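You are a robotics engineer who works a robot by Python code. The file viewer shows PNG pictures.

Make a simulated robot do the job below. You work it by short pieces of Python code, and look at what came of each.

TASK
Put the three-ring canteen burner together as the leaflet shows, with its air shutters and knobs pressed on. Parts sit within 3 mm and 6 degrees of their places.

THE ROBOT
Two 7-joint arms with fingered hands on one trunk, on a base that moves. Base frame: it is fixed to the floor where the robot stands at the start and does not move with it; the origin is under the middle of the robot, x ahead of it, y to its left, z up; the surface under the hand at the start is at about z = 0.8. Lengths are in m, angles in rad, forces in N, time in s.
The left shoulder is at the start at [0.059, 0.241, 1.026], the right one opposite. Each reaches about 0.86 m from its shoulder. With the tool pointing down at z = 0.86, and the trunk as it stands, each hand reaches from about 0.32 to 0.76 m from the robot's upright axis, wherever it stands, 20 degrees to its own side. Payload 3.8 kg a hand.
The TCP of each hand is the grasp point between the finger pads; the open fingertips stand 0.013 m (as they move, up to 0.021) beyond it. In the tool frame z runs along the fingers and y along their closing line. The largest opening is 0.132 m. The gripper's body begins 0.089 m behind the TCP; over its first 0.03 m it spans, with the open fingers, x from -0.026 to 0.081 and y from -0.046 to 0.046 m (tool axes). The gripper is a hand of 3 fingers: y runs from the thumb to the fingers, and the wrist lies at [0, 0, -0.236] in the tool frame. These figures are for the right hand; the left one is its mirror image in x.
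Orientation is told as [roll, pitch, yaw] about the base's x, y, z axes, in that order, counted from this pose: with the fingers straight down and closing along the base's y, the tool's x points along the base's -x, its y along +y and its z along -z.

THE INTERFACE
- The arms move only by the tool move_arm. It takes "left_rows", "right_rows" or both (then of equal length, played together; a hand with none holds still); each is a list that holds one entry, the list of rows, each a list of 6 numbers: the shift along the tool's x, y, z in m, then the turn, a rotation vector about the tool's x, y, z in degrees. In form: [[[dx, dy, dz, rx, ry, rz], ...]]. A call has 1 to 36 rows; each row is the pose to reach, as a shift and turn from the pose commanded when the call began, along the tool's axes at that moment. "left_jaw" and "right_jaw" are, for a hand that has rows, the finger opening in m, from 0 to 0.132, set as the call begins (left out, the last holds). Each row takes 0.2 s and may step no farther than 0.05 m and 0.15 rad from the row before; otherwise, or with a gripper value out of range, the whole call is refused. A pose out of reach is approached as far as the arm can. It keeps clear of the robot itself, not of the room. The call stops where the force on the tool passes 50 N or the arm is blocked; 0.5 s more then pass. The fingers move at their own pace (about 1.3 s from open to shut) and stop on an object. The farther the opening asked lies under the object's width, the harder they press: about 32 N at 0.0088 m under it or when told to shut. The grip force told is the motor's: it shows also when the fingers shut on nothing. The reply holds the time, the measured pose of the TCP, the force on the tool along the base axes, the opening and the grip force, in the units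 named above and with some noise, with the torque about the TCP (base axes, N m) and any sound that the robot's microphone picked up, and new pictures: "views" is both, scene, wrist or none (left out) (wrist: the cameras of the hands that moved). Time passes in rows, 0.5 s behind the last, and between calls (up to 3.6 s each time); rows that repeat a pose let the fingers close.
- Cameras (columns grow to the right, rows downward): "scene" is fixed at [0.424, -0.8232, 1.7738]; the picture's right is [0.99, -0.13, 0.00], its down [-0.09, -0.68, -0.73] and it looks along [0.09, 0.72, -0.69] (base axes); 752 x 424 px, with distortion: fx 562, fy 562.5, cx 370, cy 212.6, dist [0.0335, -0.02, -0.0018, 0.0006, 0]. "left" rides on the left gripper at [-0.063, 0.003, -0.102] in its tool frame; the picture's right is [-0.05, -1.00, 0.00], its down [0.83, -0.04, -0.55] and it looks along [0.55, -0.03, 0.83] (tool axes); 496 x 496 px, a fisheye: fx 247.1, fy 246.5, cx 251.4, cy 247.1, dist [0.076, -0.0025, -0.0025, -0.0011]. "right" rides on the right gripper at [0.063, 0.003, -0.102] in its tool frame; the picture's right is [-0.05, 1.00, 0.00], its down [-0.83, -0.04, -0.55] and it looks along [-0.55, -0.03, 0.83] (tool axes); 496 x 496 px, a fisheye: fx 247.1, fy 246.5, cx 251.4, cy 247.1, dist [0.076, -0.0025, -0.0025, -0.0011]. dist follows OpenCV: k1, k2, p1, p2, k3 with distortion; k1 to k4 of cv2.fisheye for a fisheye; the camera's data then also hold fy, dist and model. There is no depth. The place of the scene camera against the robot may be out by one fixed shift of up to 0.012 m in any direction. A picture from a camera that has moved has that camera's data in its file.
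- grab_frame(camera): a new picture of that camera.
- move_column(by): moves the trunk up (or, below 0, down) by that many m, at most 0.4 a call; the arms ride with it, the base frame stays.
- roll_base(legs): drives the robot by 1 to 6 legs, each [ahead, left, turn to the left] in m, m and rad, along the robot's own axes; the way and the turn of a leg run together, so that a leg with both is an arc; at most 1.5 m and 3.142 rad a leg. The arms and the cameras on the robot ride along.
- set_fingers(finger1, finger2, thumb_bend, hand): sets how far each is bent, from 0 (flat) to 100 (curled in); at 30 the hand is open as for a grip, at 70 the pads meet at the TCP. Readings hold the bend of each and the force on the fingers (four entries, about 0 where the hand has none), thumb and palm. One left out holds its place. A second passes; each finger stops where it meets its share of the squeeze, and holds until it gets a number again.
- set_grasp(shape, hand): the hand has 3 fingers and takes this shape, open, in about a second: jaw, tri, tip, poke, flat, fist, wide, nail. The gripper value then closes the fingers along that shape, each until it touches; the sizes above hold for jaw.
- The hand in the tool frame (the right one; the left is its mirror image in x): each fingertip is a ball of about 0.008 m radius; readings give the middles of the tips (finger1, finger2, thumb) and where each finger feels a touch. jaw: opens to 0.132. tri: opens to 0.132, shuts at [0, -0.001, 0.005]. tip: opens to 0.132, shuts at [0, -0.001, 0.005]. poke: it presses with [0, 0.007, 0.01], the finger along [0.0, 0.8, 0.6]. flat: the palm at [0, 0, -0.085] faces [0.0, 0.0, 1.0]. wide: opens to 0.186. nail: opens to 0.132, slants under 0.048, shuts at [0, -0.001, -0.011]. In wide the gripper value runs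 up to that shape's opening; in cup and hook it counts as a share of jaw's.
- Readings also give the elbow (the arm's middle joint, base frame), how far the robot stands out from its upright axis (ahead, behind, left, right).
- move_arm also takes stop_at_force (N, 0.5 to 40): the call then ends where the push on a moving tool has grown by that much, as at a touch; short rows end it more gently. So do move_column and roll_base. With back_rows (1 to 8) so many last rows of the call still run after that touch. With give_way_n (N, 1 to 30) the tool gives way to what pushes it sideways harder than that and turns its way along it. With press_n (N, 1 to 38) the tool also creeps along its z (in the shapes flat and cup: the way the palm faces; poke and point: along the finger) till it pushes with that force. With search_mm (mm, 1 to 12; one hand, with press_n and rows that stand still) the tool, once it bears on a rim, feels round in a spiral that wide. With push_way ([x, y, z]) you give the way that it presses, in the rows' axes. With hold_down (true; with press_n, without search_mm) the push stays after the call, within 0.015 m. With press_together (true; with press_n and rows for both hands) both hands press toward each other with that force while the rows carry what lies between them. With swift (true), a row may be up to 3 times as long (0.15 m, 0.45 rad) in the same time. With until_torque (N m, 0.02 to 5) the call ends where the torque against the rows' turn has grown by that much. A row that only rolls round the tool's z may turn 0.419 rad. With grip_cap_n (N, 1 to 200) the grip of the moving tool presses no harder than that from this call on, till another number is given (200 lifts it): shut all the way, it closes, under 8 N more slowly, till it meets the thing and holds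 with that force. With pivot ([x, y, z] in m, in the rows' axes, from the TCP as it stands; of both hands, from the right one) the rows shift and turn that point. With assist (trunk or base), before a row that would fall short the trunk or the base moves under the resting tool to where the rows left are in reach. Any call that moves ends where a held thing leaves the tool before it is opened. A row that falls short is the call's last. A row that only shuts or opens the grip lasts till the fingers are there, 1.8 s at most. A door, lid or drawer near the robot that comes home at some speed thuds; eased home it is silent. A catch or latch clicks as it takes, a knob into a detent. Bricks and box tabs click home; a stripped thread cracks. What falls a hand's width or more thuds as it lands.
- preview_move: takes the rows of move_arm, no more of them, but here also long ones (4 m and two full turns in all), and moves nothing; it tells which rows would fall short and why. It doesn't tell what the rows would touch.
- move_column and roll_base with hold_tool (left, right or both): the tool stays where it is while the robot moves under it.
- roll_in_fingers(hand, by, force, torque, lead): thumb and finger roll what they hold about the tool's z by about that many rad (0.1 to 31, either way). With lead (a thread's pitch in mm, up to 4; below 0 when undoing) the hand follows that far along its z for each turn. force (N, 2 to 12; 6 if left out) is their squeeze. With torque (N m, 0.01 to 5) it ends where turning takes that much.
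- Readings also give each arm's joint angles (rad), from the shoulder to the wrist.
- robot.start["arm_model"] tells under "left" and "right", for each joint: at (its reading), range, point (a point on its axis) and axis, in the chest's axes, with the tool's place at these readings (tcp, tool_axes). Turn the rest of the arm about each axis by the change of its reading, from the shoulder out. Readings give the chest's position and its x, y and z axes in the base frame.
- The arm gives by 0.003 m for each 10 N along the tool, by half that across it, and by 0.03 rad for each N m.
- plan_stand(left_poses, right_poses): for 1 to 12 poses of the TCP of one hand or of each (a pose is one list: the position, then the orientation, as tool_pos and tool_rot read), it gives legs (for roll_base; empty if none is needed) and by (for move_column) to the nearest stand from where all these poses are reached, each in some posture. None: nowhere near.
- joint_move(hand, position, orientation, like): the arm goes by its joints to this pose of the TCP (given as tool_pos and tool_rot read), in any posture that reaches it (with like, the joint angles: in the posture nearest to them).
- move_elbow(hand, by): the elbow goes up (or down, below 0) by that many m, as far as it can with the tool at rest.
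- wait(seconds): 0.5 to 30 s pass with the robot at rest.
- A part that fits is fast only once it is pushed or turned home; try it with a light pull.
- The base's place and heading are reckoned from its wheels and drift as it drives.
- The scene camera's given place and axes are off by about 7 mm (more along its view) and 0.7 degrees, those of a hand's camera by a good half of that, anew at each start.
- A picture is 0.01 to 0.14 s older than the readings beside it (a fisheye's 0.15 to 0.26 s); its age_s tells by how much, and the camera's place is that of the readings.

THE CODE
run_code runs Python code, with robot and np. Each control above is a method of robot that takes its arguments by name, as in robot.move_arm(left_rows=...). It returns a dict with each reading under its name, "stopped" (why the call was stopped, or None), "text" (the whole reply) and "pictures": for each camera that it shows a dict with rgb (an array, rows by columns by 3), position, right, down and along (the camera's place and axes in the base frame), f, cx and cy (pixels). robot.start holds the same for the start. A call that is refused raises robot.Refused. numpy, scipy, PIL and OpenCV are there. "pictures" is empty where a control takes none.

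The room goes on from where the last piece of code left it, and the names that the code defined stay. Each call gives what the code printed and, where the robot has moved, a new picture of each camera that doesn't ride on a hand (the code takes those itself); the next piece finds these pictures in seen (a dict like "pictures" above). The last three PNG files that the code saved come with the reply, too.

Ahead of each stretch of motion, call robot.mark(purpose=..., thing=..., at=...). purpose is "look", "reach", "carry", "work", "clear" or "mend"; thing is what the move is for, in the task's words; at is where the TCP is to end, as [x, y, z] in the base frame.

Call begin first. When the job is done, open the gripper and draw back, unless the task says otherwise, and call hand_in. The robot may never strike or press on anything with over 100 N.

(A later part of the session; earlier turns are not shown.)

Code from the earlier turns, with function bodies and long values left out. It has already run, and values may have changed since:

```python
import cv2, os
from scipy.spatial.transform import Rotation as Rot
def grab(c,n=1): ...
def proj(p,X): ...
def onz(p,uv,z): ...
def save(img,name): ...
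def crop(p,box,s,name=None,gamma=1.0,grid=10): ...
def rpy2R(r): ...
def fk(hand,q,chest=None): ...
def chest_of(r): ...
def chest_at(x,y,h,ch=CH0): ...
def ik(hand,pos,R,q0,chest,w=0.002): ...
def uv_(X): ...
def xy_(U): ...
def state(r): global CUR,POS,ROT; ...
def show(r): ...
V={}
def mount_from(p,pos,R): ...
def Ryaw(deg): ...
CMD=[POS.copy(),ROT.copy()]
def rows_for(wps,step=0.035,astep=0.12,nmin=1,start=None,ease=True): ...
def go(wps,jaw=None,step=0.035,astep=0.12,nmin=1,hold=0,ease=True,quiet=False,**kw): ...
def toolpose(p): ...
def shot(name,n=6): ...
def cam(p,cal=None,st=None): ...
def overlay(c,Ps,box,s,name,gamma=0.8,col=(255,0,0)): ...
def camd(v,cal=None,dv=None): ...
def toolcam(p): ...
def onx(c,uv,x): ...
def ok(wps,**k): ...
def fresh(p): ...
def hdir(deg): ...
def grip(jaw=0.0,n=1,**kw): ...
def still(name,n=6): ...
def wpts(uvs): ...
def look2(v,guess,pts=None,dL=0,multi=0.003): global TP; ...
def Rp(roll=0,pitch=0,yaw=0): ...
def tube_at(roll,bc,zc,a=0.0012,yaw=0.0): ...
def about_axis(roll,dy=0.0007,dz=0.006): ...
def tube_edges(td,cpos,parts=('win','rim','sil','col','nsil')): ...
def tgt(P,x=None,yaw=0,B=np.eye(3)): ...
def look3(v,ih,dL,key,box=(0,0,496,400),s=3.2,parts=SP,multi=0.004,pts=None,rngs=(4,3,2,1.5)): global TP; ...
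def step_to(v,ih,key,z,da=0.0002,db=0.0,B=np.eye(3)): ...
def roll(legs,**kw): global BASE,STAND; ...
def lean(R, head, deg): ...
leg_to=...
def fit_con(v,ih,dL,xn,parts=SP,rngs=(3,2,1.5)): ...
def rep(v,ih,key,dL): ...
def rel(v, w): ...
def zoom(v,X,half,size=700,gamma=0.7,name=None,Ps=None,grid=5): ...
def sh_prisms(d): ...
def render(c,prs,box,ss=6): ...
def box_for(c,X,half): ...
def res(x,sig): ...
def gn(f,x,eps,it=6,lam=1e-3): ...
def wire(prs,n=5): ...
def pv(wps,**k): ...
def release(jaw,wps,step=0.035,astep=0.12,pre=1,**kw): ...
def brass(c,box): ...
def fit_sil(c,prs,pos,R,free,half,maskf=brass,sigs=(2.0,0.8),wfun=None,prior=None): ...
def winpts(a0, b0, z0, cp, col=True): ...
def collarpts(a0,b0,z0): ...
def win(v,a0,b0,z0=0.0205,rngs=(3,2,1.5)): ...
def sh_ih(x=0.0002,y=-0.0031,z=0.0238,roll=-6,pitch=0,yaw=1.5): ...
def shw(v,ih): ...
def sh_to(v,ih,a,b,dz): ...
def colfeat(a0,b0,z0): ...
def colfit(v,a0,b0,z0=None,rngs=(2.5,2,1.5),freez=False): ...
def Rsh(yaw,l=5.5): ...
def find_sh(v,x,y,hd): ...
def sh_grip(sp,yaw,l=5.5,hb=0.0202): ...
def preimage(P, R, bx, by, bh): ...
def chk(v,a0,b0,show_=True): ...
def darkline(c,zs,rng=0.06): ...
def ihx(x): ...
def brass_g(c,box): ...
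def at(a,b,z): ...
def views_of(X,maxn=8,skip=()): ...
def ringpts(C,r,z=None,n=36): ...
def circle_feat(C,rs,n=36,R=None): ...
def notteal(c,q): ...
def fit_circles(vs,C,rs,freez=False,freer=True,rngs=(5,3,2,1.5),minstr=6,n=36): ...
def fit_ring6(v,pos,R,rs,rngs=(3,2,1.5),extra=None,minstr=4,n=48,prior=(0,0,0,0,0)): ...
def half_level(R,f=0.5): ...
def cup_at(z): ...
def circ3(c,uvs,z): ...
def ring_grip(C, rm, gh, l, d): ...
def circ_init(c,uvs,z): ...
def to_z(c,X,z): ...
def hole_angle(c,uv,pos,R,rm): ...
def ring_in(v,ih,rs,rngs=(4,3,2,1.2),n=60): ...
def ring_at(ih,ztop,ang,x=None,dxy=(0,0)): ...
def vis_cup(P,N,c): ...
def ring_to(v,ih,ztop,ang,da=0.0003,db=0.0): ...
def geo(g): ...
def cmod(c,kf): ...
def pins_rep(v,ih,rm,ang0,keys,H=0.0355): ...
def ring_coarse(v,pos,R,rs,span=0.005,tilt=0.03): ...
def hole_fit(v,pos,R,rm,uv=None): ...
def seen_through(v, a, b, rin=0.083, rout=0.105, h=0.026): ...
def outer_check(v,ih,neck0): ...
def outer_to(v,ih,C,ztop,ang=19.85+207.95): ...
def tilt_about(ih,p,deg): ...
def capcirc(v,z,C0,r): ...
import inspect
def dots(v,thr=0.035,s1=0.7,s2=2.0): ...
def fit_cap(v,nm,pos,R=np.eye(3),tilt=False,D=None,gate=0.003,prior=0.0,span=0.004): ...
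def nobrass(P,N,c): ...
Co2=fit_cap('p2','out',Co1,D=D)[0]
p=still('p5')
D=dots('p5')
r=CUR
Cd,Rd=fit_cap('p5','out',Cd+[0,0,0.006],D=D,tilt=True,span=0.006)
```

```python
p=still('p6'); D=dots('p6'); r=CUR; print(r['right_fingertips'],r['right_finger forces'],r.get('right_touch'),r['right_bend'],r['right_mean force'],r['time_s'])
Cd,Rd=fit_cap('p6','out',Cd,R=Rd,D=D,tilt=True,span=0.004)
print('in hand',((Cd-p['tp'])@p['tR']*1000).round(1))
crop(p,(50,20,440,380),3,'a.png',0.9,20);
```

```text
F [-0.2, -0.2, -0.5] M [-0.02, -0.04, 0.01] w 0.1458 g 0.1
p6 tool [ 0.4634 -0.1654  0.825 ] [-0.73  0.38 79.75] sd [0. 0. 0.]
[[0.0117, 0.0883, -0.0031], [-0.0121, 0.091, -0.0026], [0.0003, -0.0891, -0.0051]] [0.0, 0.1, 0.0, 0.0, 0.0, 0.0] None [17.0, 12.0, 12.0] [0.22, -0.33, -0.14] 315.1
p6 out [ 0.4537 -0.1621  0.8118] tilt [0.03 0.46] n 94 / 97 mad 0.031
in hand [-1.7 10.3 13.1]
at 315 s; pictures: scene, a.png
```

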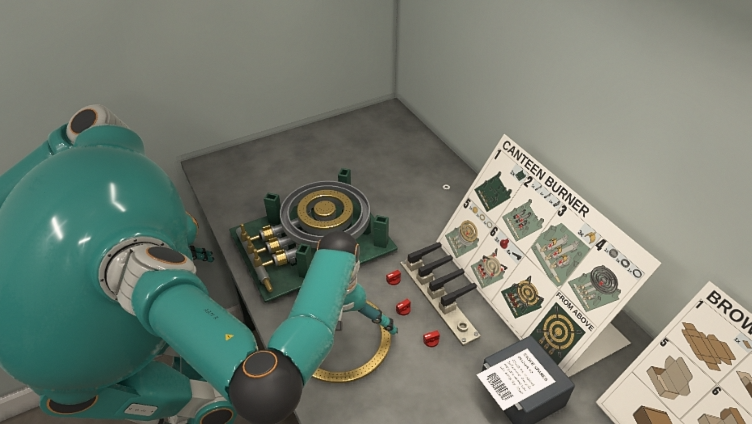

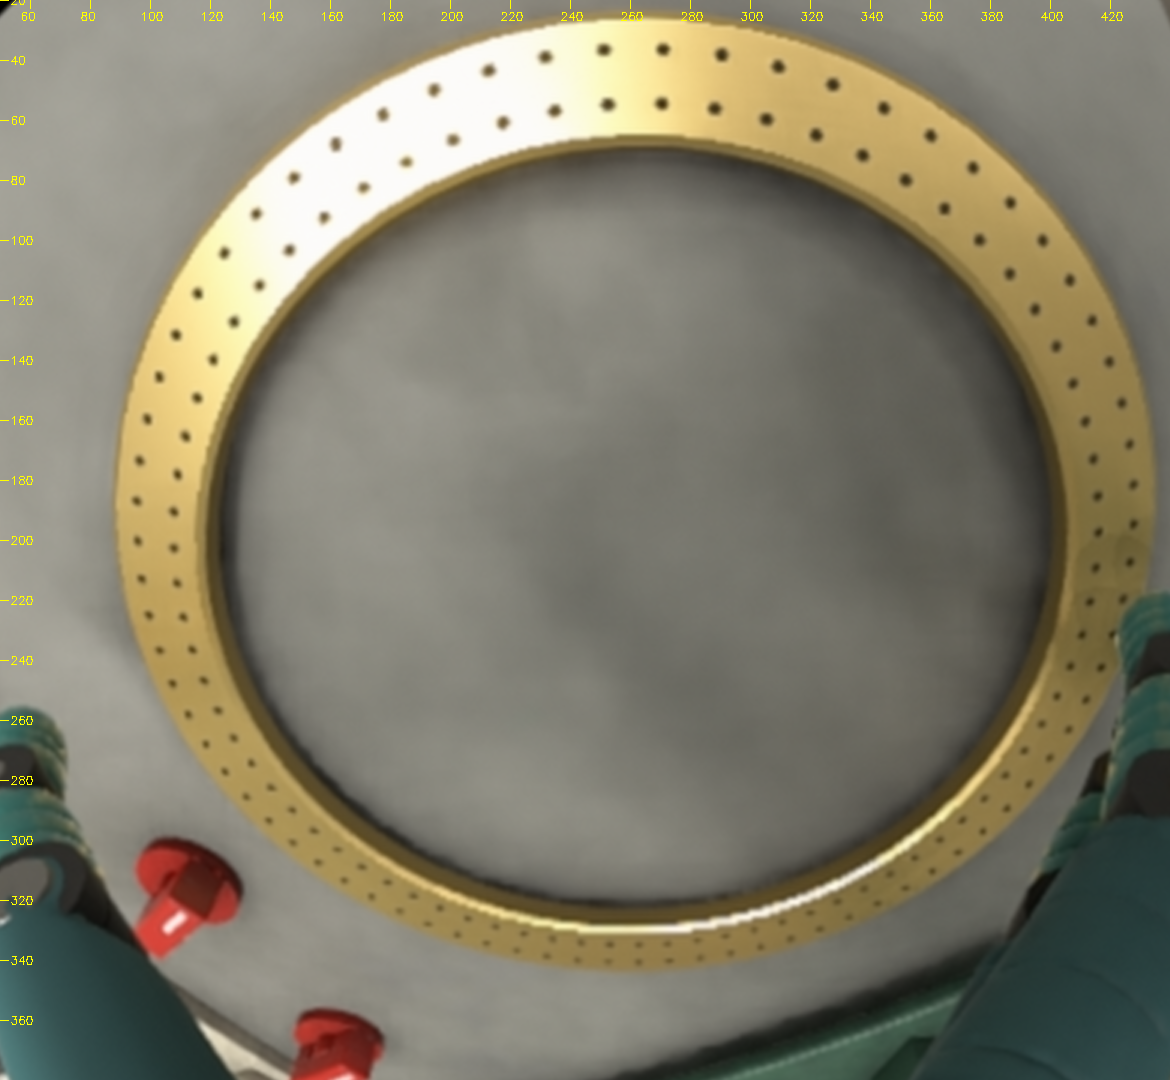

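```python
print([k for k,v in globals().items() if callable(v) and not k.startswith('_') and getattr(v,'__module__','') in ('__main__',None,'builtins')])
am=robot.start['arm_model']
for s in ['left','right']:
    print(s); 
    for k,v in am[s].items(): print('  ',k,v)
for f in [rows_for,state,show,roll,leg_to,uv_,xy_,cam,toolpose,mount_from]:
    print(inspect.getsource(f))
S10=grab('scene',3)
for uv in [(180,160),(290,405),(395,97),(240,298),(300,128)]:
    X=onz(S10,np.array([uv],float),0.8015); print(uv,X.round(3),np.round(uv_(X),3))
crop(S10,(0,60,420,424),2.6,'a.png',0.6,20);
```

```text
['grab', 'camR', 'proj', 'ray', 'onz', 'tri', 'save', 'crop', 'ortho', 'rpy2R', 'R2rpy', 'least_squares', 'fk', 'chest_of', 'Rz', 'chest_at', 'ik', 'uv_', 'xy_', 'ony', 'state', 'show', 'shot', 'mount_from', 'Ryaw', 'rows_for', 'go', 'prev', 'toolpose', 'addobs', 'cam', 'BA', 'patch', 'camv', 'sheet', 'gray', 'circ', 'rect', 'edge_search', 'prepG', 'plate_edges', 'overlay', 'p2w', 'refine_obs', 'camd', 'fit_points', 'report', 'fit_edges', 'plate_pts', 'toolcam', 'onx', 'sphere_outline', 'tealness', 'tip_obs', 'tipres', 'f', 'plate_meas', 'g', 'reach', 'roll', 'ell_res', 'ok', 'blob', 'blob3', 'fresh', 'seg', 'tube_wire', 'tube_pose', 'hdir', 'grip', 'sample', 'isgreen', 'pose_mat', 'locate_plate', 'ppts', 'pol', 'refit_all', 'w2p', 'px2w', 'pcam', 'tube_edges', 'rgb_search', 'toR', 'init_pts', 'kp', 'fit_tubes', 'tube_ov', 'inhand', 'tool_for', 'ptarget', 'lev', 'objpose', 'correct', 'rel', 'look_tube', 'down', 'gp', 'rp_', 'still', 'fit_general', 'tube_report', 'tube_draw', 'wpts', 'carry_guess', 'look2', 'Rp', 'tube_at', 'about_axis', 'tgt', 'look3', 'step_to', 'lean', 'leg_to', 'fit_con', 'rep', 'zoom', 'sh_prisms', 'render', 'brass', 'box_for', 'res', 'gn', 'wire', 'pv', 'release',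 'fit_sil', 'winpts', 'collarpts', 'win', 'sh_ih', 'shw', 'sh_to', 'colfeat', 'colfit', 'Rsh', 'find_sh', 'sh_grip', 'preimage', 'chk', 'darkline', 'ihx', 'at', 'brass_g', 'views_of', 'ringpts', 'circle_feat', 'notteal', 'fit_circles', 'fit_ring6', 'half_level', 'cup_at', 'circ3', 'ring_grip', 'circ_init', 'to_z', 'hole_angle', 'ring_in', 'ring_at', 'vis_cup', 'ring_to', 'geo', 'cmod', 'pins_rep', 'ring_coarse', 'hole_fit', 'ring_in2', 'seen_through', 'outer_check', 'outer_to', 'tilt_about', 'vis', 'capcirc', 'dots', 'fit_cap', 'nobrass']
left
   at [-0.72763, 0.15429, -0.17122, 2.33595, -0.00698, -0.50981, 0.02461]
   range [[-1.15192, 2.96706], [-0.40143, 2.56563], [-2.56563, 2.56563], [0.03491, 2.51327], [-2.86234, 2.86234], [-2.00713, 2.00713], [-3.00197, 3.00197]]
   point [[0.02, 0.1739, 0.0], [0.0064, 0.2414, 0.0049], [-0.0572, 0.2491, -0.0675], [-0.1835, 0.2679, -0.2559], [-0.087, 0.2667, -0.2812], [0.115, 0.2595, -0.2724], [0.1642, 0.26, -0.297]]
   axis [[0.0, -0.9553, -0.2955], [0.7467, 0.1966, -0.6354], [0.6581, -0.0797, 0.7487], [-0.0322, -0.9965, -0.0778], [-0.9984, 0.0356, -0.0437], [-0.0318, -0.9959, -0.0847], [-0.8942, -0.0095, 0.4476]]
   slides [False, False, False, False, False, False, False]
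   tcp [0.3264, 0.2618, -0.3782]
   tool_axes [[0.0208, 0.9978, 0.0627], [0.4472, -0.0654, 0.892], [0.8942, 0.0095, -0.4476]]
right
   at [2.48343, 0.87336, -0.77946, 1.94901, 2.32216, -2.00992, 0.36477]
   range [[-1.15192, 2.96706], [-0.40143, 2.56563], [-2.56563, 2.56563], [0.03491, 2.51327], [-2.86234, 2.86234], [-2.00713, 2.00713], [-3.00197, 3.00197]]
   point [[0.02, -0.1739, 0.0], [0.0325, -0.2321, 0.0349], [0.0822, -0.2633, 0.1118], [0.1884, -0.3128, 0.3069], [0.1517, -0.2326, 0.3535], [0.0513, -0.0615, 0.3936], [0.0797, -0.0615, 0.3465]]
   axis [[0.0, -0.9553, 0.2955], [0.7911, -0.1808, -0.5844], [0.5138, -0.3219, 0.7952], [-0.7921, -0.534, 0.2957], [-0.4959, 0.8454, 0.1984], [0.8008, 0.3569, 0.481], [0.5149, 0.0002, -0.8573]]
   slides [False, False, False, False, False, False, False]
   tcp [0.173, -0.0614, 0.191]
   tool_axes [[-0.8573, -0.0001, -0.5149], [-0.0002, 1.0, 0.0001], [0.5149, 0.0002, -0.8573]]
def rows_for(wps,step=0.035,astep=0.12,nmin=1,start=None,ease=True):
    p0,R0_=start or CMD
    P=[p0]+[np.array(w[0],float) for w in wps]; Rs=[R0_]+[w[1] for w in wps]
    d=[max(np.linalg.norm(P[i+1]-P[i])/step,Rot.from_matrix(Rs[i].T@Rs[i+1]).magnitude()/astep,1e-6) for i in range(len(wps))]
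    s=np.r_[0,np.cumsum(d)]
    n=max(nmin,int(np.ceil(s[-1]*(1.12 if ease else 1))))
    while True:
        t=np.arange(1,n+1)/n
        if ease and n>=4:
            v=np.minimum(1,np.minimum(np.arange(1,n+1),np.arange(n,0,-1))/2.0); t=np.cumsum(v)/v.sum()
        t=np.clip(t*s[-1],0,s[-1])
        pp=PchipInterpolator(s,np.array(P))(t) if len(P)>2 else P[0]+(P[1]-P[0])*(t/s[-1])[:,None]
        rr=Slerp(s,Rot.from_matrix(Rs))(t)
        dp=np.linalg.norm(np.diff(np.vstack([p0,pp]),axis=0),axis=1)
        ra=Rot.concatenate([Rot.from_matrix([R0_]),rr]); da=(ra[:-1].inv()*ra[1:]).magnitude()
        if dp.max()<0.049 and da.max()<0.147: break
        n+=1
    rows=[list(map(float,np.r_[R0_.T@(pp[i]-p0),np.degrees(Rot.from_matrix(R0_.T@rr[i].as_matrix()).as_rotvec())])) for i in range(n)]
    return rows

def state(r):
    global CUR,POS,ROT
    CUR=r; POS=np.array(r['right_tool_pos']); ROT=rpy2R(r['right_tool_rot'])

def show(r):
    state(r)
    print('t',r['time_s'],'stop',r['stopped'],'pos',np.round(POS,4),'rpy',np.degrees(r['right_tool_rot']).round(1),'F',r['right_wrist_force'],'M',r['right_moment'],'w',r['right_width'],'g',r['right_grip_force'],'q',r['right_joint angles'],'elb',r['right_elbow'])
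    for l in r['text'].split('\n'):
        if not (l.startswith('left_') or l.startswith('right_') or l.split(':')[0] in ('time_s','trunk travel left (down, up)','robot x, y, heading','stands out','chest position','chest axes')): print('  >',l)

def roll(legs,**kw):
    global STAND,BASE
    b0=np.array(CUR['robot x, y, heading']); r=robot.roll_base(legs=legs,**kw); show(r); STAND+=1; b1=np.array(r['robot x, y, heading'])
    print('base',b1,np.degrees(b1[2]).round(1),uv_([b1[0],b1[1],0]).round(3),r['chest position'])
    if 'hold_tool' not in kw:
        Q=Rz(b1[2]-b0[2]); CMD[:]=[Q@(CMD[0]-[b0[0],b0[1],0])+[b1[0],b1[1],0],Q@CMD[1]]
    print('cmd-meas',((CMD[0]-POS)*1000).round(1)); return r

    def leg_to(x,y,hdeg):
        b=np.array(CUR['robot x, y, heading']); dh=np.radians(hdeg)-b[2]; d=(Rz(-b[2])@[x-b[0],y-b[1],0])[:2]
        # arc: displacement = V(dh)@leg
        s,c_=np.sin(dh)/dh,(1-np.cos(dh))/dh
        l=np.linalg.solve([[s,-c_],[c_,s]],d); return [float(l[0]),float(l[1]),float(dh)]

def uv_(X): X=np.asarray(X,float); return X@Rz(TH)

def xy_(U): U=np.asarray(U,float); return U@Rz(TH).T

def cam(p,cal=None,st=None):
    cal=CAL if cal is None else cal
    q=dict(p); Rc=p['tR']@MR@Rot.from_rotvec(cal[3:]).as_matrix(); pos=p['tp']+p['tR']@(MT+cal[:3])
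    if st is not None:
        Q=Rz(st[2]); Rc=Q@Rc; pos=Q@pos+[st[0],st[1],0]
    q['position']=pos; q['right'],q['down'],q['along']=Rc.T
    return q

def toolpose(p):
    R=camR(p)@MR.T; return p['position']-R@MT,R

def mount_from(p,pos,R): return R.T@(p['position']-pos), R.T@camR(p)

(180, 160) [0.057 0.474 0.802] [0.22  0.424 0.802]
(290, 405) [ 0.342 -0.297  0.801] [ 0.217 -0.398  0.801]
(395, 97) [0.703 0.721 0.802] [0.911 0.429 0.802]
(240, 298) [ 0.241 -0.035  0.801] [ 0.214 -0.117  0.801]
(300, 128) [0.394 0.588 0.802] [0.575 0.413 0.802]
at 315 s; pictures: a.png
```

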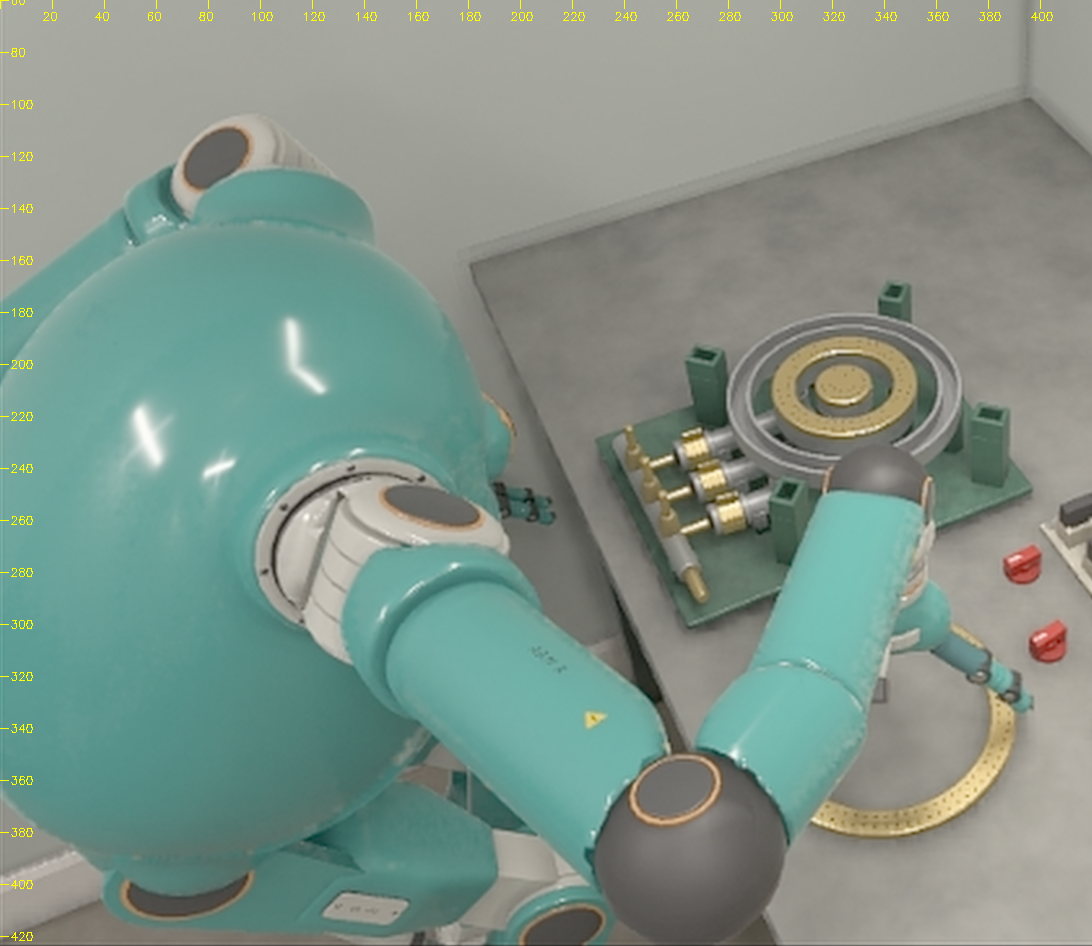

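```python
L0=grab('left',3)
save(cv2.resize((255*(L0['rgb']/255)**0.6).clip(0,255).astype(np.uint8),None,fx=1.6,fy=1.6),'a.png')
# mirror check
q=np.array(CUR['right_joint angles'])
print(fk('right',q)[0],fk('left',q)[0]); print(fk('right',q)[1].round(2),fk('left',q)[1].round(2))
for X in [xy_([-0.2,-0.5,0]),xy_([-0.55,-0.25,0]),xy_([0.0,-0.55,0.0])]:
    row=[]
    for v in V:
        c=camd(v); d=X-c['position']
        if d@c['along']<0: continue
        u=proj(c,X)
        if 5<u[0]<490 and 5<u[1]<430 and np.hypot(u[0]-251,u[1]-247)<300: row.append((v,u.round(0).tolist()))
    print(X.round(2),row[:14])
```

```text
[ 0.40806609 -0.31839035 -0.03411745] [ 0.40823418  0.31815994 -0.03424601]
[[-0.41 -0.77  0.49]
 [-0.88  0.47 -0.01]
 [-0.22 -0.44 -0.87]] [[ 0.41 -0.77  0.49]
 [-0.88 -0.47  0.01]
 [ 0.22 -0.44 -0.87]]
[-0.01 -0.54  0.  ] [('start', [141.0, 61.0]), ('e2', [134.0, 225.0]), ('e3', [109.0, 208.0]), ('e4', [105.0, 207.0]), ('e5', [94.0, 149.0]), ('f0', [47.0, 55.0]), ('f4', [71.0, 182.0]), ('f5', [71.0, 183.0]), ('f6', [172.0, 254.0]), ('f7', [170.0, 253.0]), ('f8', [170.0, 254.0]), ('f9', [170.0, 254.0]), ('g0', [134.0, 232.0]), ('g4', [85.0, 13.0])]
[-0.43 -0.43  0.  ] [('e2', [60.0, 185.0]), ('e3', [41.0, 154.0]), ('e4', [36.0, 150.0]), ('e5', [46.0, 77.0]), ('f4', [20.0, 123.0]), ('f5', [19.0, 124.0]), ('f6', [97.0, 234.0]), ('f7', [94.0, 236.0]), ('f8', [94.0, 236.0]), ('f9', [94.0, 236.0]), ('g0', [66.0, 194.0]), ('k1', [10.0, 113.0]), ('k4', [54.0, 191.0]), ('k5', [53.0, 196.0])]
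[ 0.19 -0.52  0.  ] [('start', [151.0, 103.0]), ('a1', [139.0, 34.0]), ('d0', [112.0, 36.0]), ('d1', [85.0, 35.0]), ('d2', [83.0, 23.0]), ('d3', [81.0, 23.0]), ('d4', [83.0, 15.0]), ('d5', [81.0, 15.0]), ('d6', [99.0, 30.0]), ('d7', [100.0, 33.0]), ('d8', [101.0, 33.0]), ('d9', [64.0, 44.0]), ('d10', [44.0, 45.0]), ('d11', [201.0, 20.0])]
at 315 s; pictures: a.png
```

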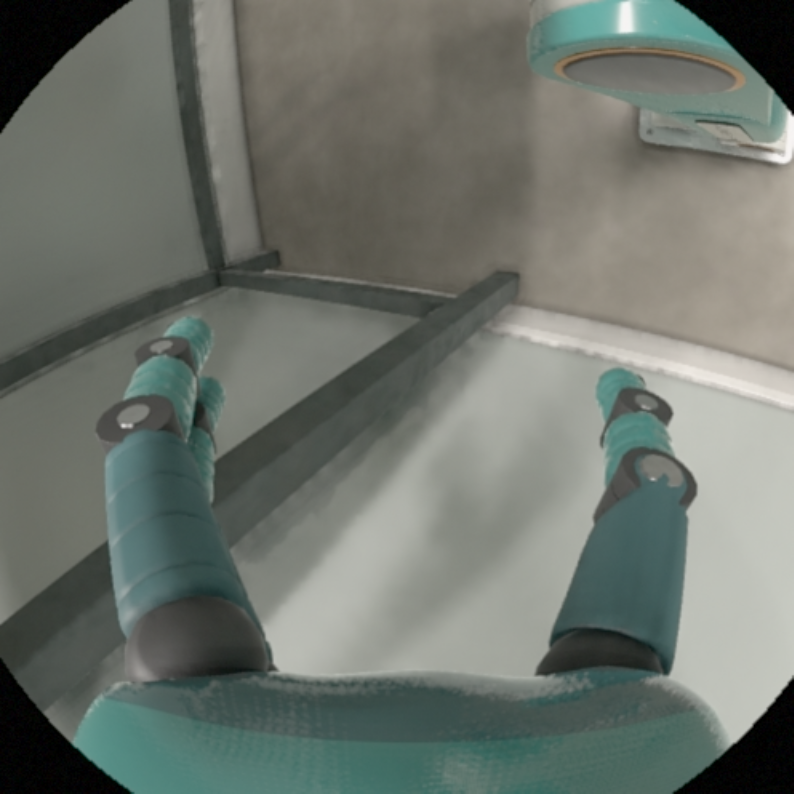

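```python
ims=[]
for v in ['f6','g0']:
    c=camd(v); o=cv2.resize((255*(np.clip(V[v]['rgb'],0,255)/255)**0.7).astype(np.uint8),None,fx=1.5,fy=1.5)
    G=np.array([xy_([u,w,0]) for u in np.arange(-0.6,0.21,0.2) for w in np.arange(-0.8,-0.19,0.2)])
    for q in proj(c,G)*1.5: cv2.circle(o,(int(q[0]),int(q[1])),3,(255,255,0),-1)
    ims.append(o)
save(np.hstack(ims),'a.png')
def planpose(bu,bv,bh,P,ang):
    b=xy_([bu,bv,0]); ch=chest_at(b[0],b[1],np.radians(bh))
    out=[]
    for hand,s in (('right',-1),('left',1)):
        G=P+s*0.094*hdir(ang+90); R=Ryaw(ang if s<0 else ang+180)
        q,e,er=ik(hand,G,R,np.array([1.8,1.2,-1.0,1.9,1.75,-1.6,-0.3]),ch); pts=fk(hand,q,ch)[2]
        out.append((hand,round(e,4),round(er,3),q.round(2).tolist(),'elb',uv_(pts[3]).round(2).tolist(),'d',round(np.linalg.norm((G-pts[1])[:2]),3)))
    return out
for st in [(-0.15,-0.22,28),(-0.13,-0.21,24),(-0.18,-0.22,24)]:
    print(st)
    for P,ang in [(np.array([0.4537,-0.1621,0.814]),15),(np.array([0.4495,0.129,0.93]),35),(np.array([0.4495,0.129,0.90]),35)]:
        for o in planpose(*st,P,ang): print('  ',o)
```

```text
(-0.15, -0.22, 28)
   ('right', np.float64(0.0), np.float64(0.0), [1.72, 1.4, -1.04, 2.0, 1.64, -1.6, -0.32], 'elb', [0.21, -0.66, 1.04], 'd', np.float64(0.384))
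   ('left', np.float64(0.0), np.float64(0.0), [2.07, 0.48, -1.22, 1.36, 1.54, -1.65, -0.48], 'elb', [0.24, 0.05, 1.03], 'd', np.float64(0.52))
   ('right', np.float64(0.0002), np.float64(0.001), [2.31, 0.36, -1.2, 0.54, 1.57, -1.79, -0.99], 'elb', [0.27, -0.32, 1.1], 'd', np.float64(0.599))
   ('left', np.float64(0.0), np.float64(0.0), [2.11, 0.98, -1.11, 1.21, 1.62, -1.85, -0.72], 'elb', [0.19, 0.19, 1.08], 'd', np.float64(0.527))
   ('right', np.float64(0.0001), np.float64(0.001), [2.26, 0.38, -1.21, 0.63, 1.56, -1.75, -0.94], 'elb', [0.28, -0.33, 1.08], 'd', np.float64(0.599))
   ('left', np.float64(0.0), np.float64(0.0), [2.05, 0.98, -1.12, 1.25, 1.6, -1.8, -0.71], 'elb', [0.19, 0.2, 1.07], 'd', np.float64(0.527))
(-0.13, -0.21, 24)
   ('right', np.float64(0.0), np.float64(0.0), [1.74, 1.34, -1.05, 2.02, 1.63, -1.61, -0.32], 'elb', [0.21, -0.66, 1.04], 'd', np.float64(0.38))
   ('left', np.float64(0.0), np.float64(0.0), [2.03, 0.58, -1.21, 1.52, 1.54, -1.66, -0.34], 'elb', [0.28, 0.06, 1.03], 'd', np.float64(0.49))
   ('right', np.float64(0.0001), np.float64(0.001), [2.32, 0.32, -1.19, 0.62, 1.59, -1.79, -0.95], 'elb', [0.28, -0.33, 1.1], 'd', np.float64(0.595))
   ('left', np.float64(0.0), np.float64(0.0), [2.04, 1.13, -1.05, 1.42, 1.66, -1.86, -0.59], 'elb', [0.21, 0.22, 1.08], 'd', np.float64(0.49))
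   ('right', np.float64(0.0001), np.float64(0.001), [2.27, 0.34, -1.2, 0.7, 1.57, -1.75, -0.91], 'elb', [0.29, -0.34, 1.08], 'd', np.float64(0.594))
   ('left', np.float64(0.0), np.float64(0.0), [1.99, 1.14, -1.07, 1.46, 1.64, -1.8, -0.58], 'elb', [0.21, 0.23, 1.07], 'd', np.float64(0.49))
(-0.18, -0.22, 24)
   ('right', np.float64(0.0), np.float64(0.0), [1.79, 1.23, -1.08, 1.81, 1.6, -1.64, -0.42], 'elb', [0.19, -0.65, 1.03], 'd', np.float64(0.43))
   ('left', np.float64(0.0), np.float64(0.0), [2.05, 0.54, -1.22, 1.3, 1.54, -1.65, -0.52], 'elb', [0.23, 0.04, 1.03], 'd', np.float64(0.529))
   ('right', np.float64(0.014), np.float64(0.082), [2.37, 0.15, -1.12, 0.2, 1.45, -1.71, -1.2], 'elb', [0.21, -0.29, 1.1], 'd', np.float64(0.643))
   ('left', np.float64(0.0), np.float64(0.0), [2.1, 1.01, -1.12, 1.12, 1.6, -1.85, -0.78], 'elb', [0.18, 0.18, 1.08], 'd', np.float64(0.54))
   ('right', np.float64(0.0117), np.float64(0.069), [2.33, 0.14, -1.12, 0.2, 1.44, -1.68, -1.2], 'elb', [0.21, -0.29, 1.09], 'd', np.float64(0.643))
   ('left', np.float64(0.0), np.float64(0.0), [2.04, 1.02, -1.12, 1.17, 1.59, -1.8, -0.76], 'elb', [0.18, 0.18, 1.07], 'd', np.float64(0.54))
at 315 s; pictures: a.png
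```

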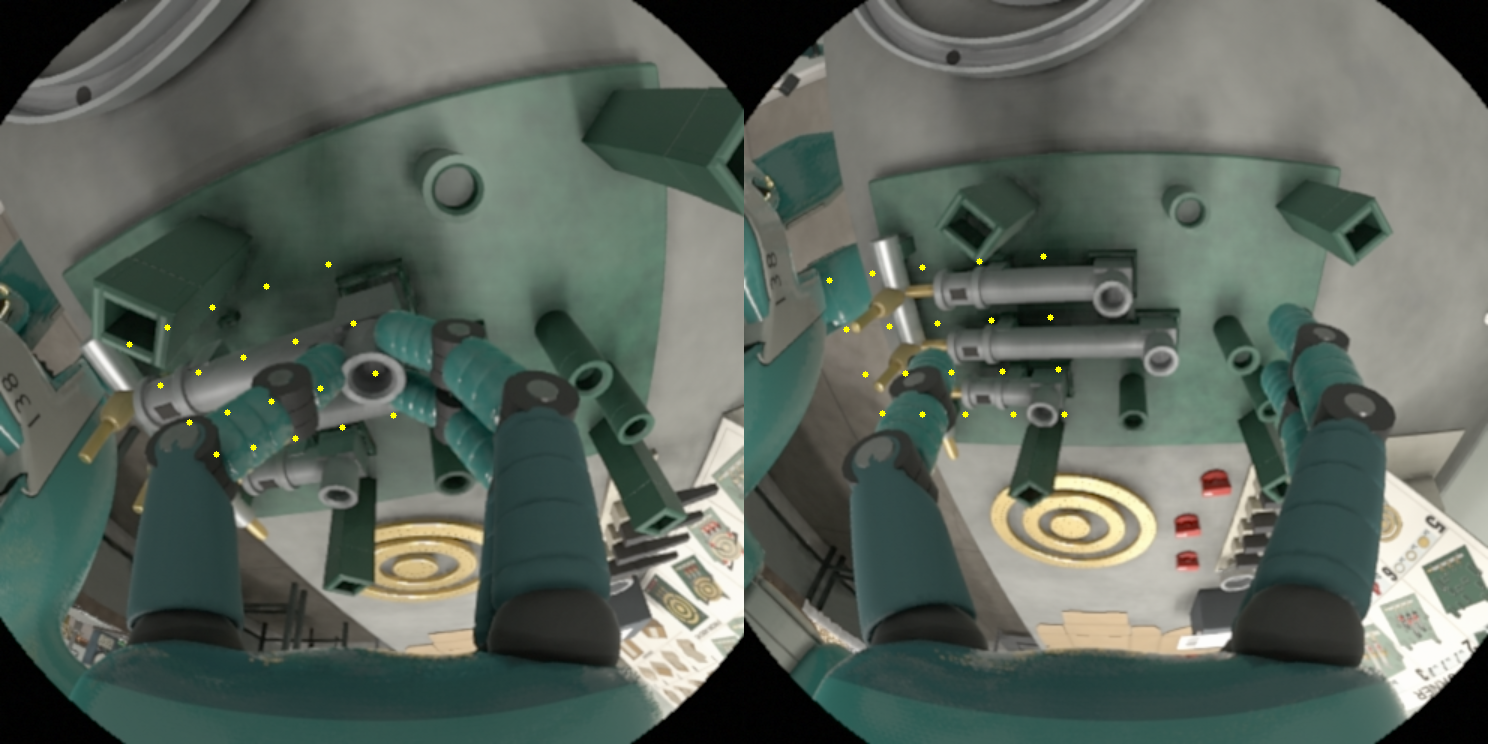

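```python
Cout=np.array([0.4537,-0.1621,0.8114]); ANG=15
GR=Cout-0.094*hdir(ANG+90)
robot.mark(purpose='mend',thing='outer brass cap',at=[GR[0],GR[1],0.85])
go([(CMD[0]+[0.003,-0.015,0.03],Ryaw(68))],jaw=0.132,nmin=3)
r=robot.set_grasp(shape='nail',hand='right'); show(r); print(r['right_fingertips'])
w=[(np.array([GR[0],GR[1],0.85]),Ryaw(ANG))]
if ok(w):
    go(w,jaw=0.028)
    p=still('p7'); print(p['tips'],CUR['right_bend'])
    Cd,Rd=fit_cap('p7','out',Cout,D=dots('p7'))
    save(cv2.resize(p['rgb'],None,fx=2,fy=2,interpolation=cv2.INTER_CUBIC).clip(0,255).astype(np.uint8),'a.png')
```

```text
t 316.2 stop None pos [ 0.4678 -0.1779  0.8548] rpy [ 0.   0.3 68.1] F [0.4, 0.0, 0.2] M [0.01, -0.01, -0.03] w 0.1325 g 0.0 q [1.506, 1.838, -0.951, 2.281, 1.772, -1.436, -1.571] elb [0.33, -0.4407, 1.1247]
  > right joints allow a turn about the tool's z of: [4.538, -1.396]
  err mm [-2.3  0.5  1.7] deg [-0.27  0.11  0.07]
t 317.1 stop None pos [ 0.4678 -0.178   0.8545] rpy [-0.1  0.4 68. ] F [0.1, -0.5, 0.0] M [0.03, -0.05, 0.01] w 0.1312 g 0.0 q [1.506, 1.836, -0.953, 2.279, 1.772, -1.436, -1.573] elb [0.33, -0.4407, 1.1247]
[[0.0121, 0.0742, 0.0038], [-0.0123, 0.0731, 0.0051], [-0.0003, -0.0747, 0.004]]
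t 319.3 stop None pos [ 0.4761 -0.252   0.8519] rpy [ 0.1  0.2 15. ] F [-0.2, -0.4, -0.3] M [0.0, 0.0, -0.02] w 0.0301 g 0.1 q [1.395, 2.065, -1.002, 2.208, 1.847, -1.288, -0.951] elb [0.2716, -0.4567, 1.1656]
  > right joints allow a turn about the tool's z of: [3.84, -1.92]
  err mm [-1.9  0.9  1.9] deg [0.07 0.2  0.01]
F [-0.1, 0.6, -0.1] M [-0.01, 0.01, -0.01] w 0.0289 g 0.0
p7 tool [ 0.4761 -0.2516  0.8509] [ 0.14  0.44 15.03] sd [0. 0. 0.]
[[ 0.0118  0.0213 -0.0112]
 [-0.0124  0.022  -0.0114]
 [-0.0002 -0.0224 -0.0118]] [66.0, 67.0, 51.0]
p7 out [ 0.4541 -0.1603  0.8106] tilt [0. 0.] n 106 / 118 mad 0.154
at 320 s; pictures: scene, a.png
```

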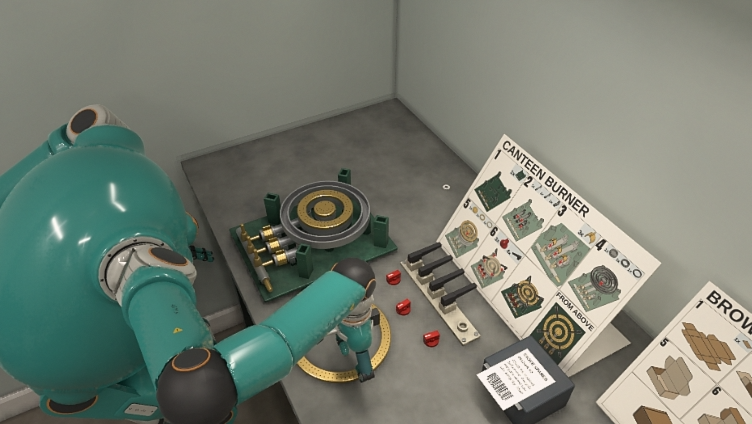

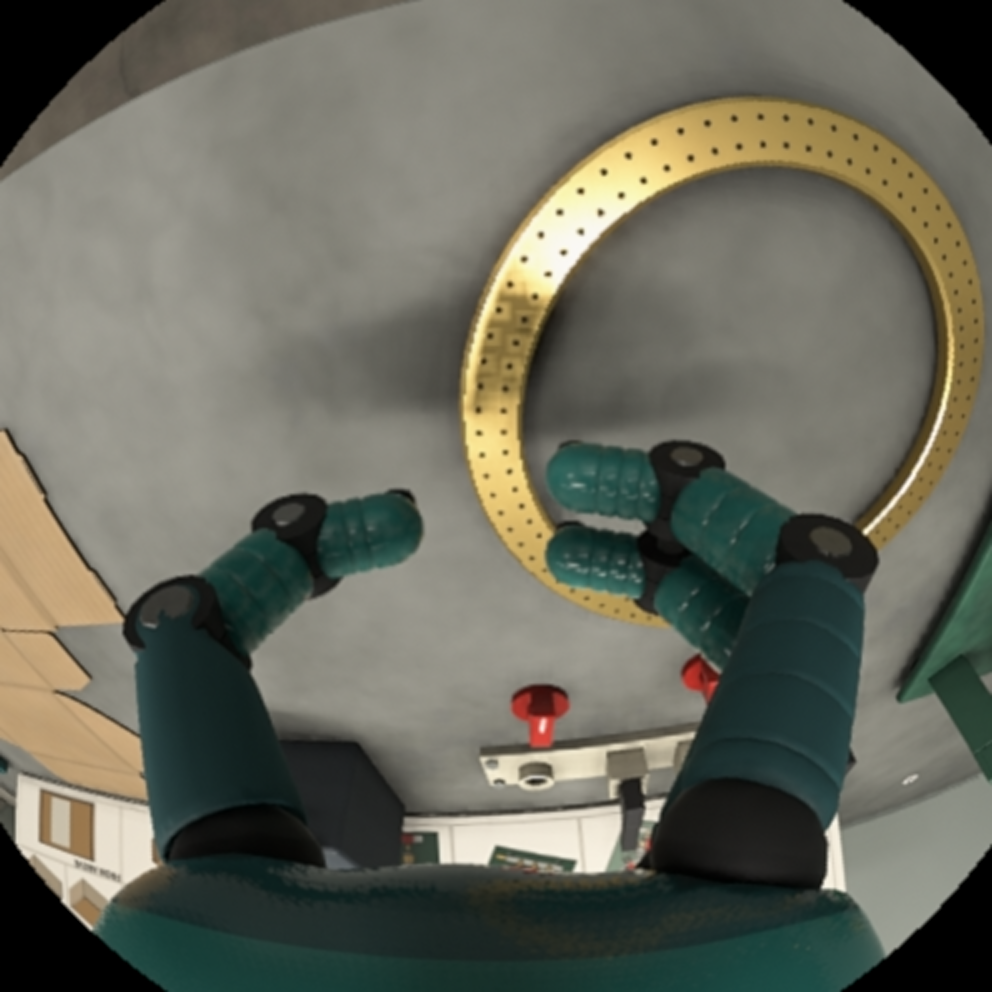

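```python
c=toolcam(V['p7']); T=V['p7']['tips']
for nm,uv,x in [('f1 DIP',(343,228),0.021),('f1 PIP',(414,270.5),0.022),('th DIP',(144.5,257),0.009),('th PIP',(80,302),0.011)]:
    print(nm,(onx(c,np.array([uv],float),x)*1000).round(1))
G=[np.array([T[0]+[0.005,-dy,dz] for dy in (0,0.004,0.008) for dz in (0.007,)]),np.array([T[0],T[1],T[2]]),np.array([T[2]+[0.005,dy,0.008] for dy in (0,0.004,0.008)])]
overlay(c,G,(150,205,370,305),6,'a.png',0.7)
c2=toolcam(V['n2']); T2=V['n2']['tips']
for nm,uv,x in [('tip f1 DIP',(347,220),0.021),('tip th DIP',(152,253.5),0.009)]:
    print(nm,(onx(c2,np.array([uv],float),x)*1000).round(1),T2[[0,2]]*1000)
```

```text
f1 DIP [ 21.   41.2 -21.6]
f1 PIP [ 22.   55.8 -51.6]
th DIP [  9.  -44.5 -17.8]
th PIP [ 11.  -60.6 -48.9]
tip f1 DIP [ 21.   45.2 -15. ] [[ 12.6  34.    5.7]
 [ -0.3 -34.    3.4]]
tip th DIP [  9.  -41.6 -15.2] [[ 12.6  34.    5.7]
 [ -0.3 -34.    3.4]]
at 320 s; pictures: a.png
```

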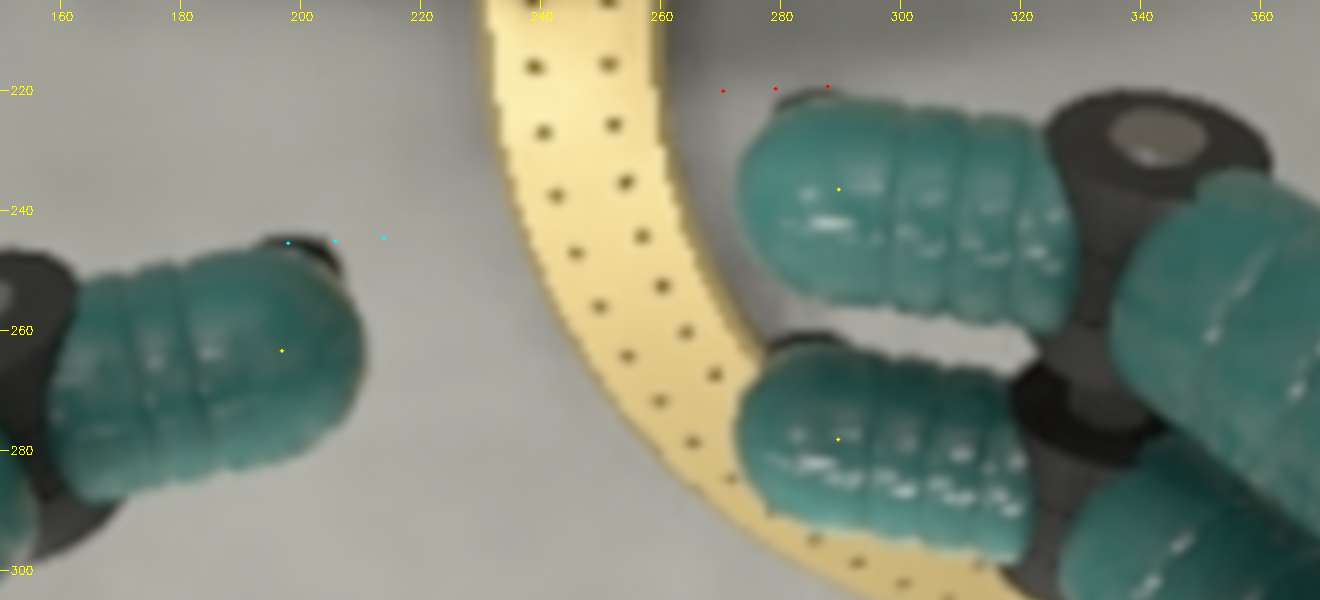

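```python
b=xy_([-0.155,-0.21,0]); lg=leg_to(b[0],b[1],28); print(lg)
robot.mark(purpose='reach',thing='outer brass cap',at=[GR[0],GR[1],0.85])
r=roll([lg],hold_tool='right'); print(r['text'])
p=shot('p8'); Cd,Rd=fit_cap('p8','out',Cd,D=dots('p8'),span=0.012)
```

```text
[-0.17216690853915154, -0.2257529816772146, 0.1756921905584123]
t 326.0 stop None pos [ 0.4721 -0.2513  0.8506] rpy [-0.1  0.4 14.8] F [0.1, 0.1, -0.3] M [0.0, 0.0, 0.01] w 0.0285 g 0.1 q [1.681, 1.375, -0.997, 1.951, 1.646, -1.641, -0.361] elb [0.4109, -0.5442, 1.0672]
base [-0.077  -0.2539  0.482 ] 27.6 [-0.161 -0.211  0.   ] [-0.0352, -0.2295, 1.0507]
cmd-meas [ 5.9 -1.6 -0.6]
time_s: 326.0
left_tool_pos: [-0.0777, 0.0434, 0.5329]
left_tool_rot: [0.567, 0.045, -1.137]
left_wrist_force: [0.4, -0.6, -0.5]
left_moment: [-0.01, 0.0, 0.03]
left_width: 0.1319
left_grip_force: 0.0
left_shape: jaw
left_bend: [30.0, 30.0, 30.0]
left_finger forces: [0.0, 0.1, 0.0, 0.0, 0.0, 0.0]
left_fingertips: [[-0.0123, 0.0733, 0.0045], [0.0123, 0.0741, 0.0048], [0.0007, -0.0745, 0.0038]]
left_joint angles: [-0.698, 0.147, -0.171, 2.248, -0.01, -0.485, 0.024]
left_elbow: [-0.4063, -0.1233, 0.9063]
right_tool_pos: [0.4721, -0.2513, 0.8506]
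right_tool_rot: [-0.001, 0.007, 0.258]
right_wrist_force: [0.1, 0.1, -0.3]
right_moment: [0.0, 0.0, 0.01]
right_width: 0.0285
right_grip_force: 0.1
right_shape: nail
right_bend: [66.0, 67.0, 51.0]
right_finger forces: [0.0, 0.0, 0.1, 0.0, 0.0, 0.0]
right_fingertips: [[0.0118, 0.0213, -0.0112], [-0.0124, 0.022, -0.0114], [-0.0002, -0.0224, -0.0118]]
right_joint angles: [1.681, 1.375, -0.997, 1.951, 1.646, -1.641, -0.361]
right_elbow: [0.4109, -0.5442, 1.0672]
trunk travel left (down, up): [-0.351, 0.131]
robot x, y, heading: [-0.077, -0.2539, 0.482]
stands out: [0.537, 0.301, 0.316, 0.552]
chest position: [-0.0352, -0.2295, 1.0507]
chest axes: [[0.7741, 0.4073, -0.4847], [-0.4654, 0.8851, 0.0004], [0.4291, 0.2253, 0.8747]]
p8 tool [ 0.471  -0.2519  0.851 ] [-0.07  0.35 14.7 ] sd [0. 0. 0.]
p8 out [ 0.4532 -0.1623  0.8115] tilt [0. 0.] n 111 / 128 mad 0.118
at 326 s; pictures: scene
```

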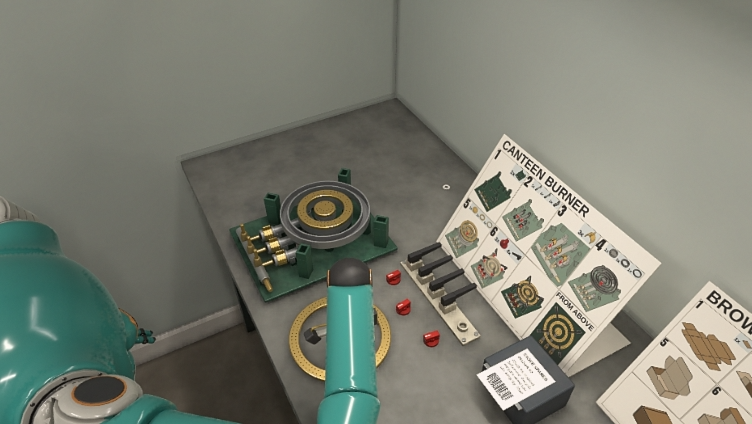

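```python
fresh(V['p8'])
ch=chest_of(CUR); q0=np.array(CUR['left_joint angles'])
LCMD=[np.array(CUR['left_tool_pos']),rpy2R(CUR['left_tool_rot'])]
Cout=Cd.copy(); GL=Cout+0.094*hdir(ANG+90)
q1,e,er=ik('left',np.array([GL[0],GL[1],0.85]),Ryaw(ANG+180),np.array([2.0,0.5,-1.2,1.4,1.54,-1.65,-0.48]),ch); print(q1.round(2),e)
for t in np.linspace(0,1,11):
    q=q0+(q1-q0)*t; p_,R_,pts=fk('left',q,ch)
    print(round(t,1),uv_(p_).round(2),'z axis',uv_(R_[:,2]).round(2),'y',uv_(R_[:,1]).round(2),'elb',uv_(pts[3]).round(2),'wr',uv_(pts[5]).round(2))
```

```text
[ 2.06  0.42 -1.2   1.26  1.53 -1.67 -0.52] 5.2871502092464824e-06
0.0 [-0.06  0.07  0.53] z axis [ 0.53  0.08 -0.84] y [0.84 0.04 0.54] elb [-0.42  0.03  0.91] wr [-0.18  0.05  0.73]
0.1 [ 0.02 -0.01  0.51] z axis [ 0.56 -0.16 -0.81] y [0.83 0.04 0.56] elb [-0.38  0.05  0.83] wr [-0.11  0.03  0.7 ]
0.2 [ 0.09 -0.09  0.51] z axis [ 0.53 -0.38 -0.76] y [ 0.81 -0.04  0.59] elb [-0.31  0.07  0.77] wr [-0.03 -0.    0.69]
0.3 [ 0.15 -0.17  0.52] z axis [ 0.43 -0.56 -0.71] y [ 0.77 -0.18  0.61] elb [-0.22  0.09  0.74] wr [ 0.04 -0.04  0.69]
0.4 [ 0.18 -0.23  0.55] z axis [ 0.29 -0.67 -0.69] y [ 0.68 -0.36  0.63] elb [-0.13  0.1   0.72] wr [ 0.12 -0.07  0.71]
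0.5 [ 0.21 -0.27  0.57] z axis [ 0.13 -0.69 -0.71] y [ 0.55 -0.55  0.63] elb [-0.04  0.1   0.73] wr [ 0.18 -0.11  0.74]
0.6 [ 0.24 -0.28  0.6 ] z axis [ 0.   -0.62 -0.78] y [ 0.37 -0.72  0.58] elb [0.05 0.09 0.76] wr [ 0.24 -0.14  0.78]
0.7 [ 0.27 -0.28  0.63] z axis [-0.07 -0.5  -0.87] y [ 0.2  -0.86  0.48] elb [0.12 0.09 0.81] wr [ 0.29 -0.16  0.84]
0.8 [ 0.31 -0.26  0.69] z axis [-0.09 -0.33 -0.94] y [ 0.05 -0.94  0.33] elb [0.18 0.07 0.89] wr [ 0.33 -0.19  0.91]
0.9 [ 0.35 -0.24  0.76] z axis [-0.06 -0.16 -0.99] y [-0.05 -0.99  0.16] elb [0.22 0.06 0.97] wr [ 0.36 -0.2   0.99]
1.0 [ 0.38 -0.22  0.85] z axis [ 0. -0. -1.] y [-0.1 -1.   0. ] elb [0.23 0.04 1.06] wr [ 0.38 -0.22  1.09]
at 326 s; pictures: none, as the robot has not moved
```

```python
def Rtab(zax,yax):
    z=xy_(zax); z/=np.linalg.norm(z); y=xy_(yax); y-=z*(y@z); y/=np.linalg.norm(y); return np.c_[np.cross(y,z),y,z]
wl=[(xy_([0.04,0.05,0.65]),Rtab([0.55,-0.1,-0.83],[0.75,-0.35,0.55])),
    (xy_([0.115,0.0,0.80]),Rtab([0.35,-0.2,-0.92],[0.55,-0.8,0.4])),
    (xy_([0.14,-0.06,0.92]),Rtab([0.15,-0.2,-0.97],[0.3,-0.95,0.25])),
    (xy_([0.23,-0.17,0.955]),Rtab([0.05,-0.1,-0.99],[0.05,-1,0.1])),
    (xy_([0.345,-0.218,0.915]),Ryaw(ANG+180)),
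    (np.array([GL[0],GL[1],0.85]),Ryaw(ANG+180))]
rows=rows_for(wl,step=0.04,astep=0.13,start=LCMD); print(len(rows))
q=q0.copy()
for i,rw in enumerate(rows):
    p_=LCMD[0]+LCMD[1]@rw[:3]; R_=LCMD[1]@Rot.from_rotvec(np.radians(rw[3:])).as_matrix()
    q,e,er=ik('left',p_,R_,q,ch); pts=fk('left',q,ch)[2]
    hand=np.array([[x,y,z] for x in(-0.028,0.028) for y in (-0.084,0.082) for z in (0.013,-0.05)]+[[-0.09,0,-0.1]])@R_.T+p_
    H=uv_(hand); low=H[:,2]<0.83
    if i%2==0 or i==len(rows)-1: print(i,uv_(p_).round(2),'e',round(e,4),round(er,3),q.round(2),'elb',uv_(pts[3]).round(2),'umax below top',H[low,0].max().round(3) if low.any() else '-')
print(robot.preview_move(left_rows=[rows])['text'])
```

```text
23
0 [-0.04  0.07  0.55] e 0.0 0.0 [-0.68  0.18 -0.18  2.3  -0.01 -0.54  0.01] elb [-0.42  0.04  0.9 ] umax below top 0.033
2 [0.01 0.06 0.6 ] e 0.0 0.0 [-0.58  0.35 -0.18  2.5   0.06 -0.78 -0.06] elb [-0.41  0.1   0.89] umax below top 0.084
4 [0.05 0.05 0.66] e 0.0332 0.132 [-0.49  0.28  0.    2.51  0.52 -0.85 -0.58] elb [-0.39  0.09  0.86] umax below top 0.126
6 [0.08 0.03 0.72] e 0.0544 0.28 [-0.05  1.16  0.    2.51  1.02 -0.97 -0.08] elb [-0.21  0.33  0.92] umax below top 0.16
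8 [0.11 0.   0.79] e 0.0481 0.276 [ 0.72  0.78 -0.04  2.51  1.24 -2.01  0.06] elb [-0.02  0.25  0.81] umax below top 0.182
10 [ 0.13 -0.02  0.86] e 0.0319 0.188 [ 1.22  0.93 -0.27  2.51  1.6  -2.01  0.37] elb [0.09 0.26 0.91] umax below top 0.118
12 [ 0.14 -0.06  0.92] e 0.0079 0.045 [ 1.55  0.87 -0.39  2.51  1.78 -2.01  0.5 ] elb [0.16 0.22 0.98] umax below top -
14 [ 0.17 -0.12  0.94] e 0.0 0.0 [ 1.77  0.73 -0.58  2.32  1.72 -2.01  0.41] elb [0.2  0.16 1.01] umax below top -
16 [ 0.23 -0.17  0.95] e 0.0 0.0 [ 1.9   0.59 -0.73  1.99  1.63 -2.    0.14] elb [0.22 0.11 1.04] umax below top -
18 [ 0.3  -0.2   0.94] e 0.0 0.0 [ 1.97  0.49 -0.84  1.63  1.51 -1.98 -0.19] elb [0.23 0.07 1.05] umax below top -
20 [ 0.35 -0.22  0.9 ] e 0.0 0.0 [ 2.01  0.38 -0.94  1.33  1.42 -1.91 -0.45] elb [0.23 0.03 1.05] umax below top -
22 [ 0.38 -0.22  0.85] e 0.0 0.0 [ 1.94  0.36 -0.99  1.25  1.34 -1.81 -0.54] elb [0.23 0.03 1.02] umax below top -
left hand would fall short: row 4, 5, 6, 7, 8, 9, 10, 11, 12, 13, 14, 15, 16, 17, 18, 19, 20, 21, 22, 23 (row 4: joint 4 at its end (1 is at the shoulder); short by 0.034 m and 0.105 rad; another posture of the arm reaches the last pose; with assist the robot looks for a place from which the rows are in reach)
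left fingertips at the last pose, as now bent (base frame): [[0.437, -0.145, 0.845], [0.46, -0.138, 0.845], [0.41, 0.002, 0.846]]
at 326 s; pictures: scene
```

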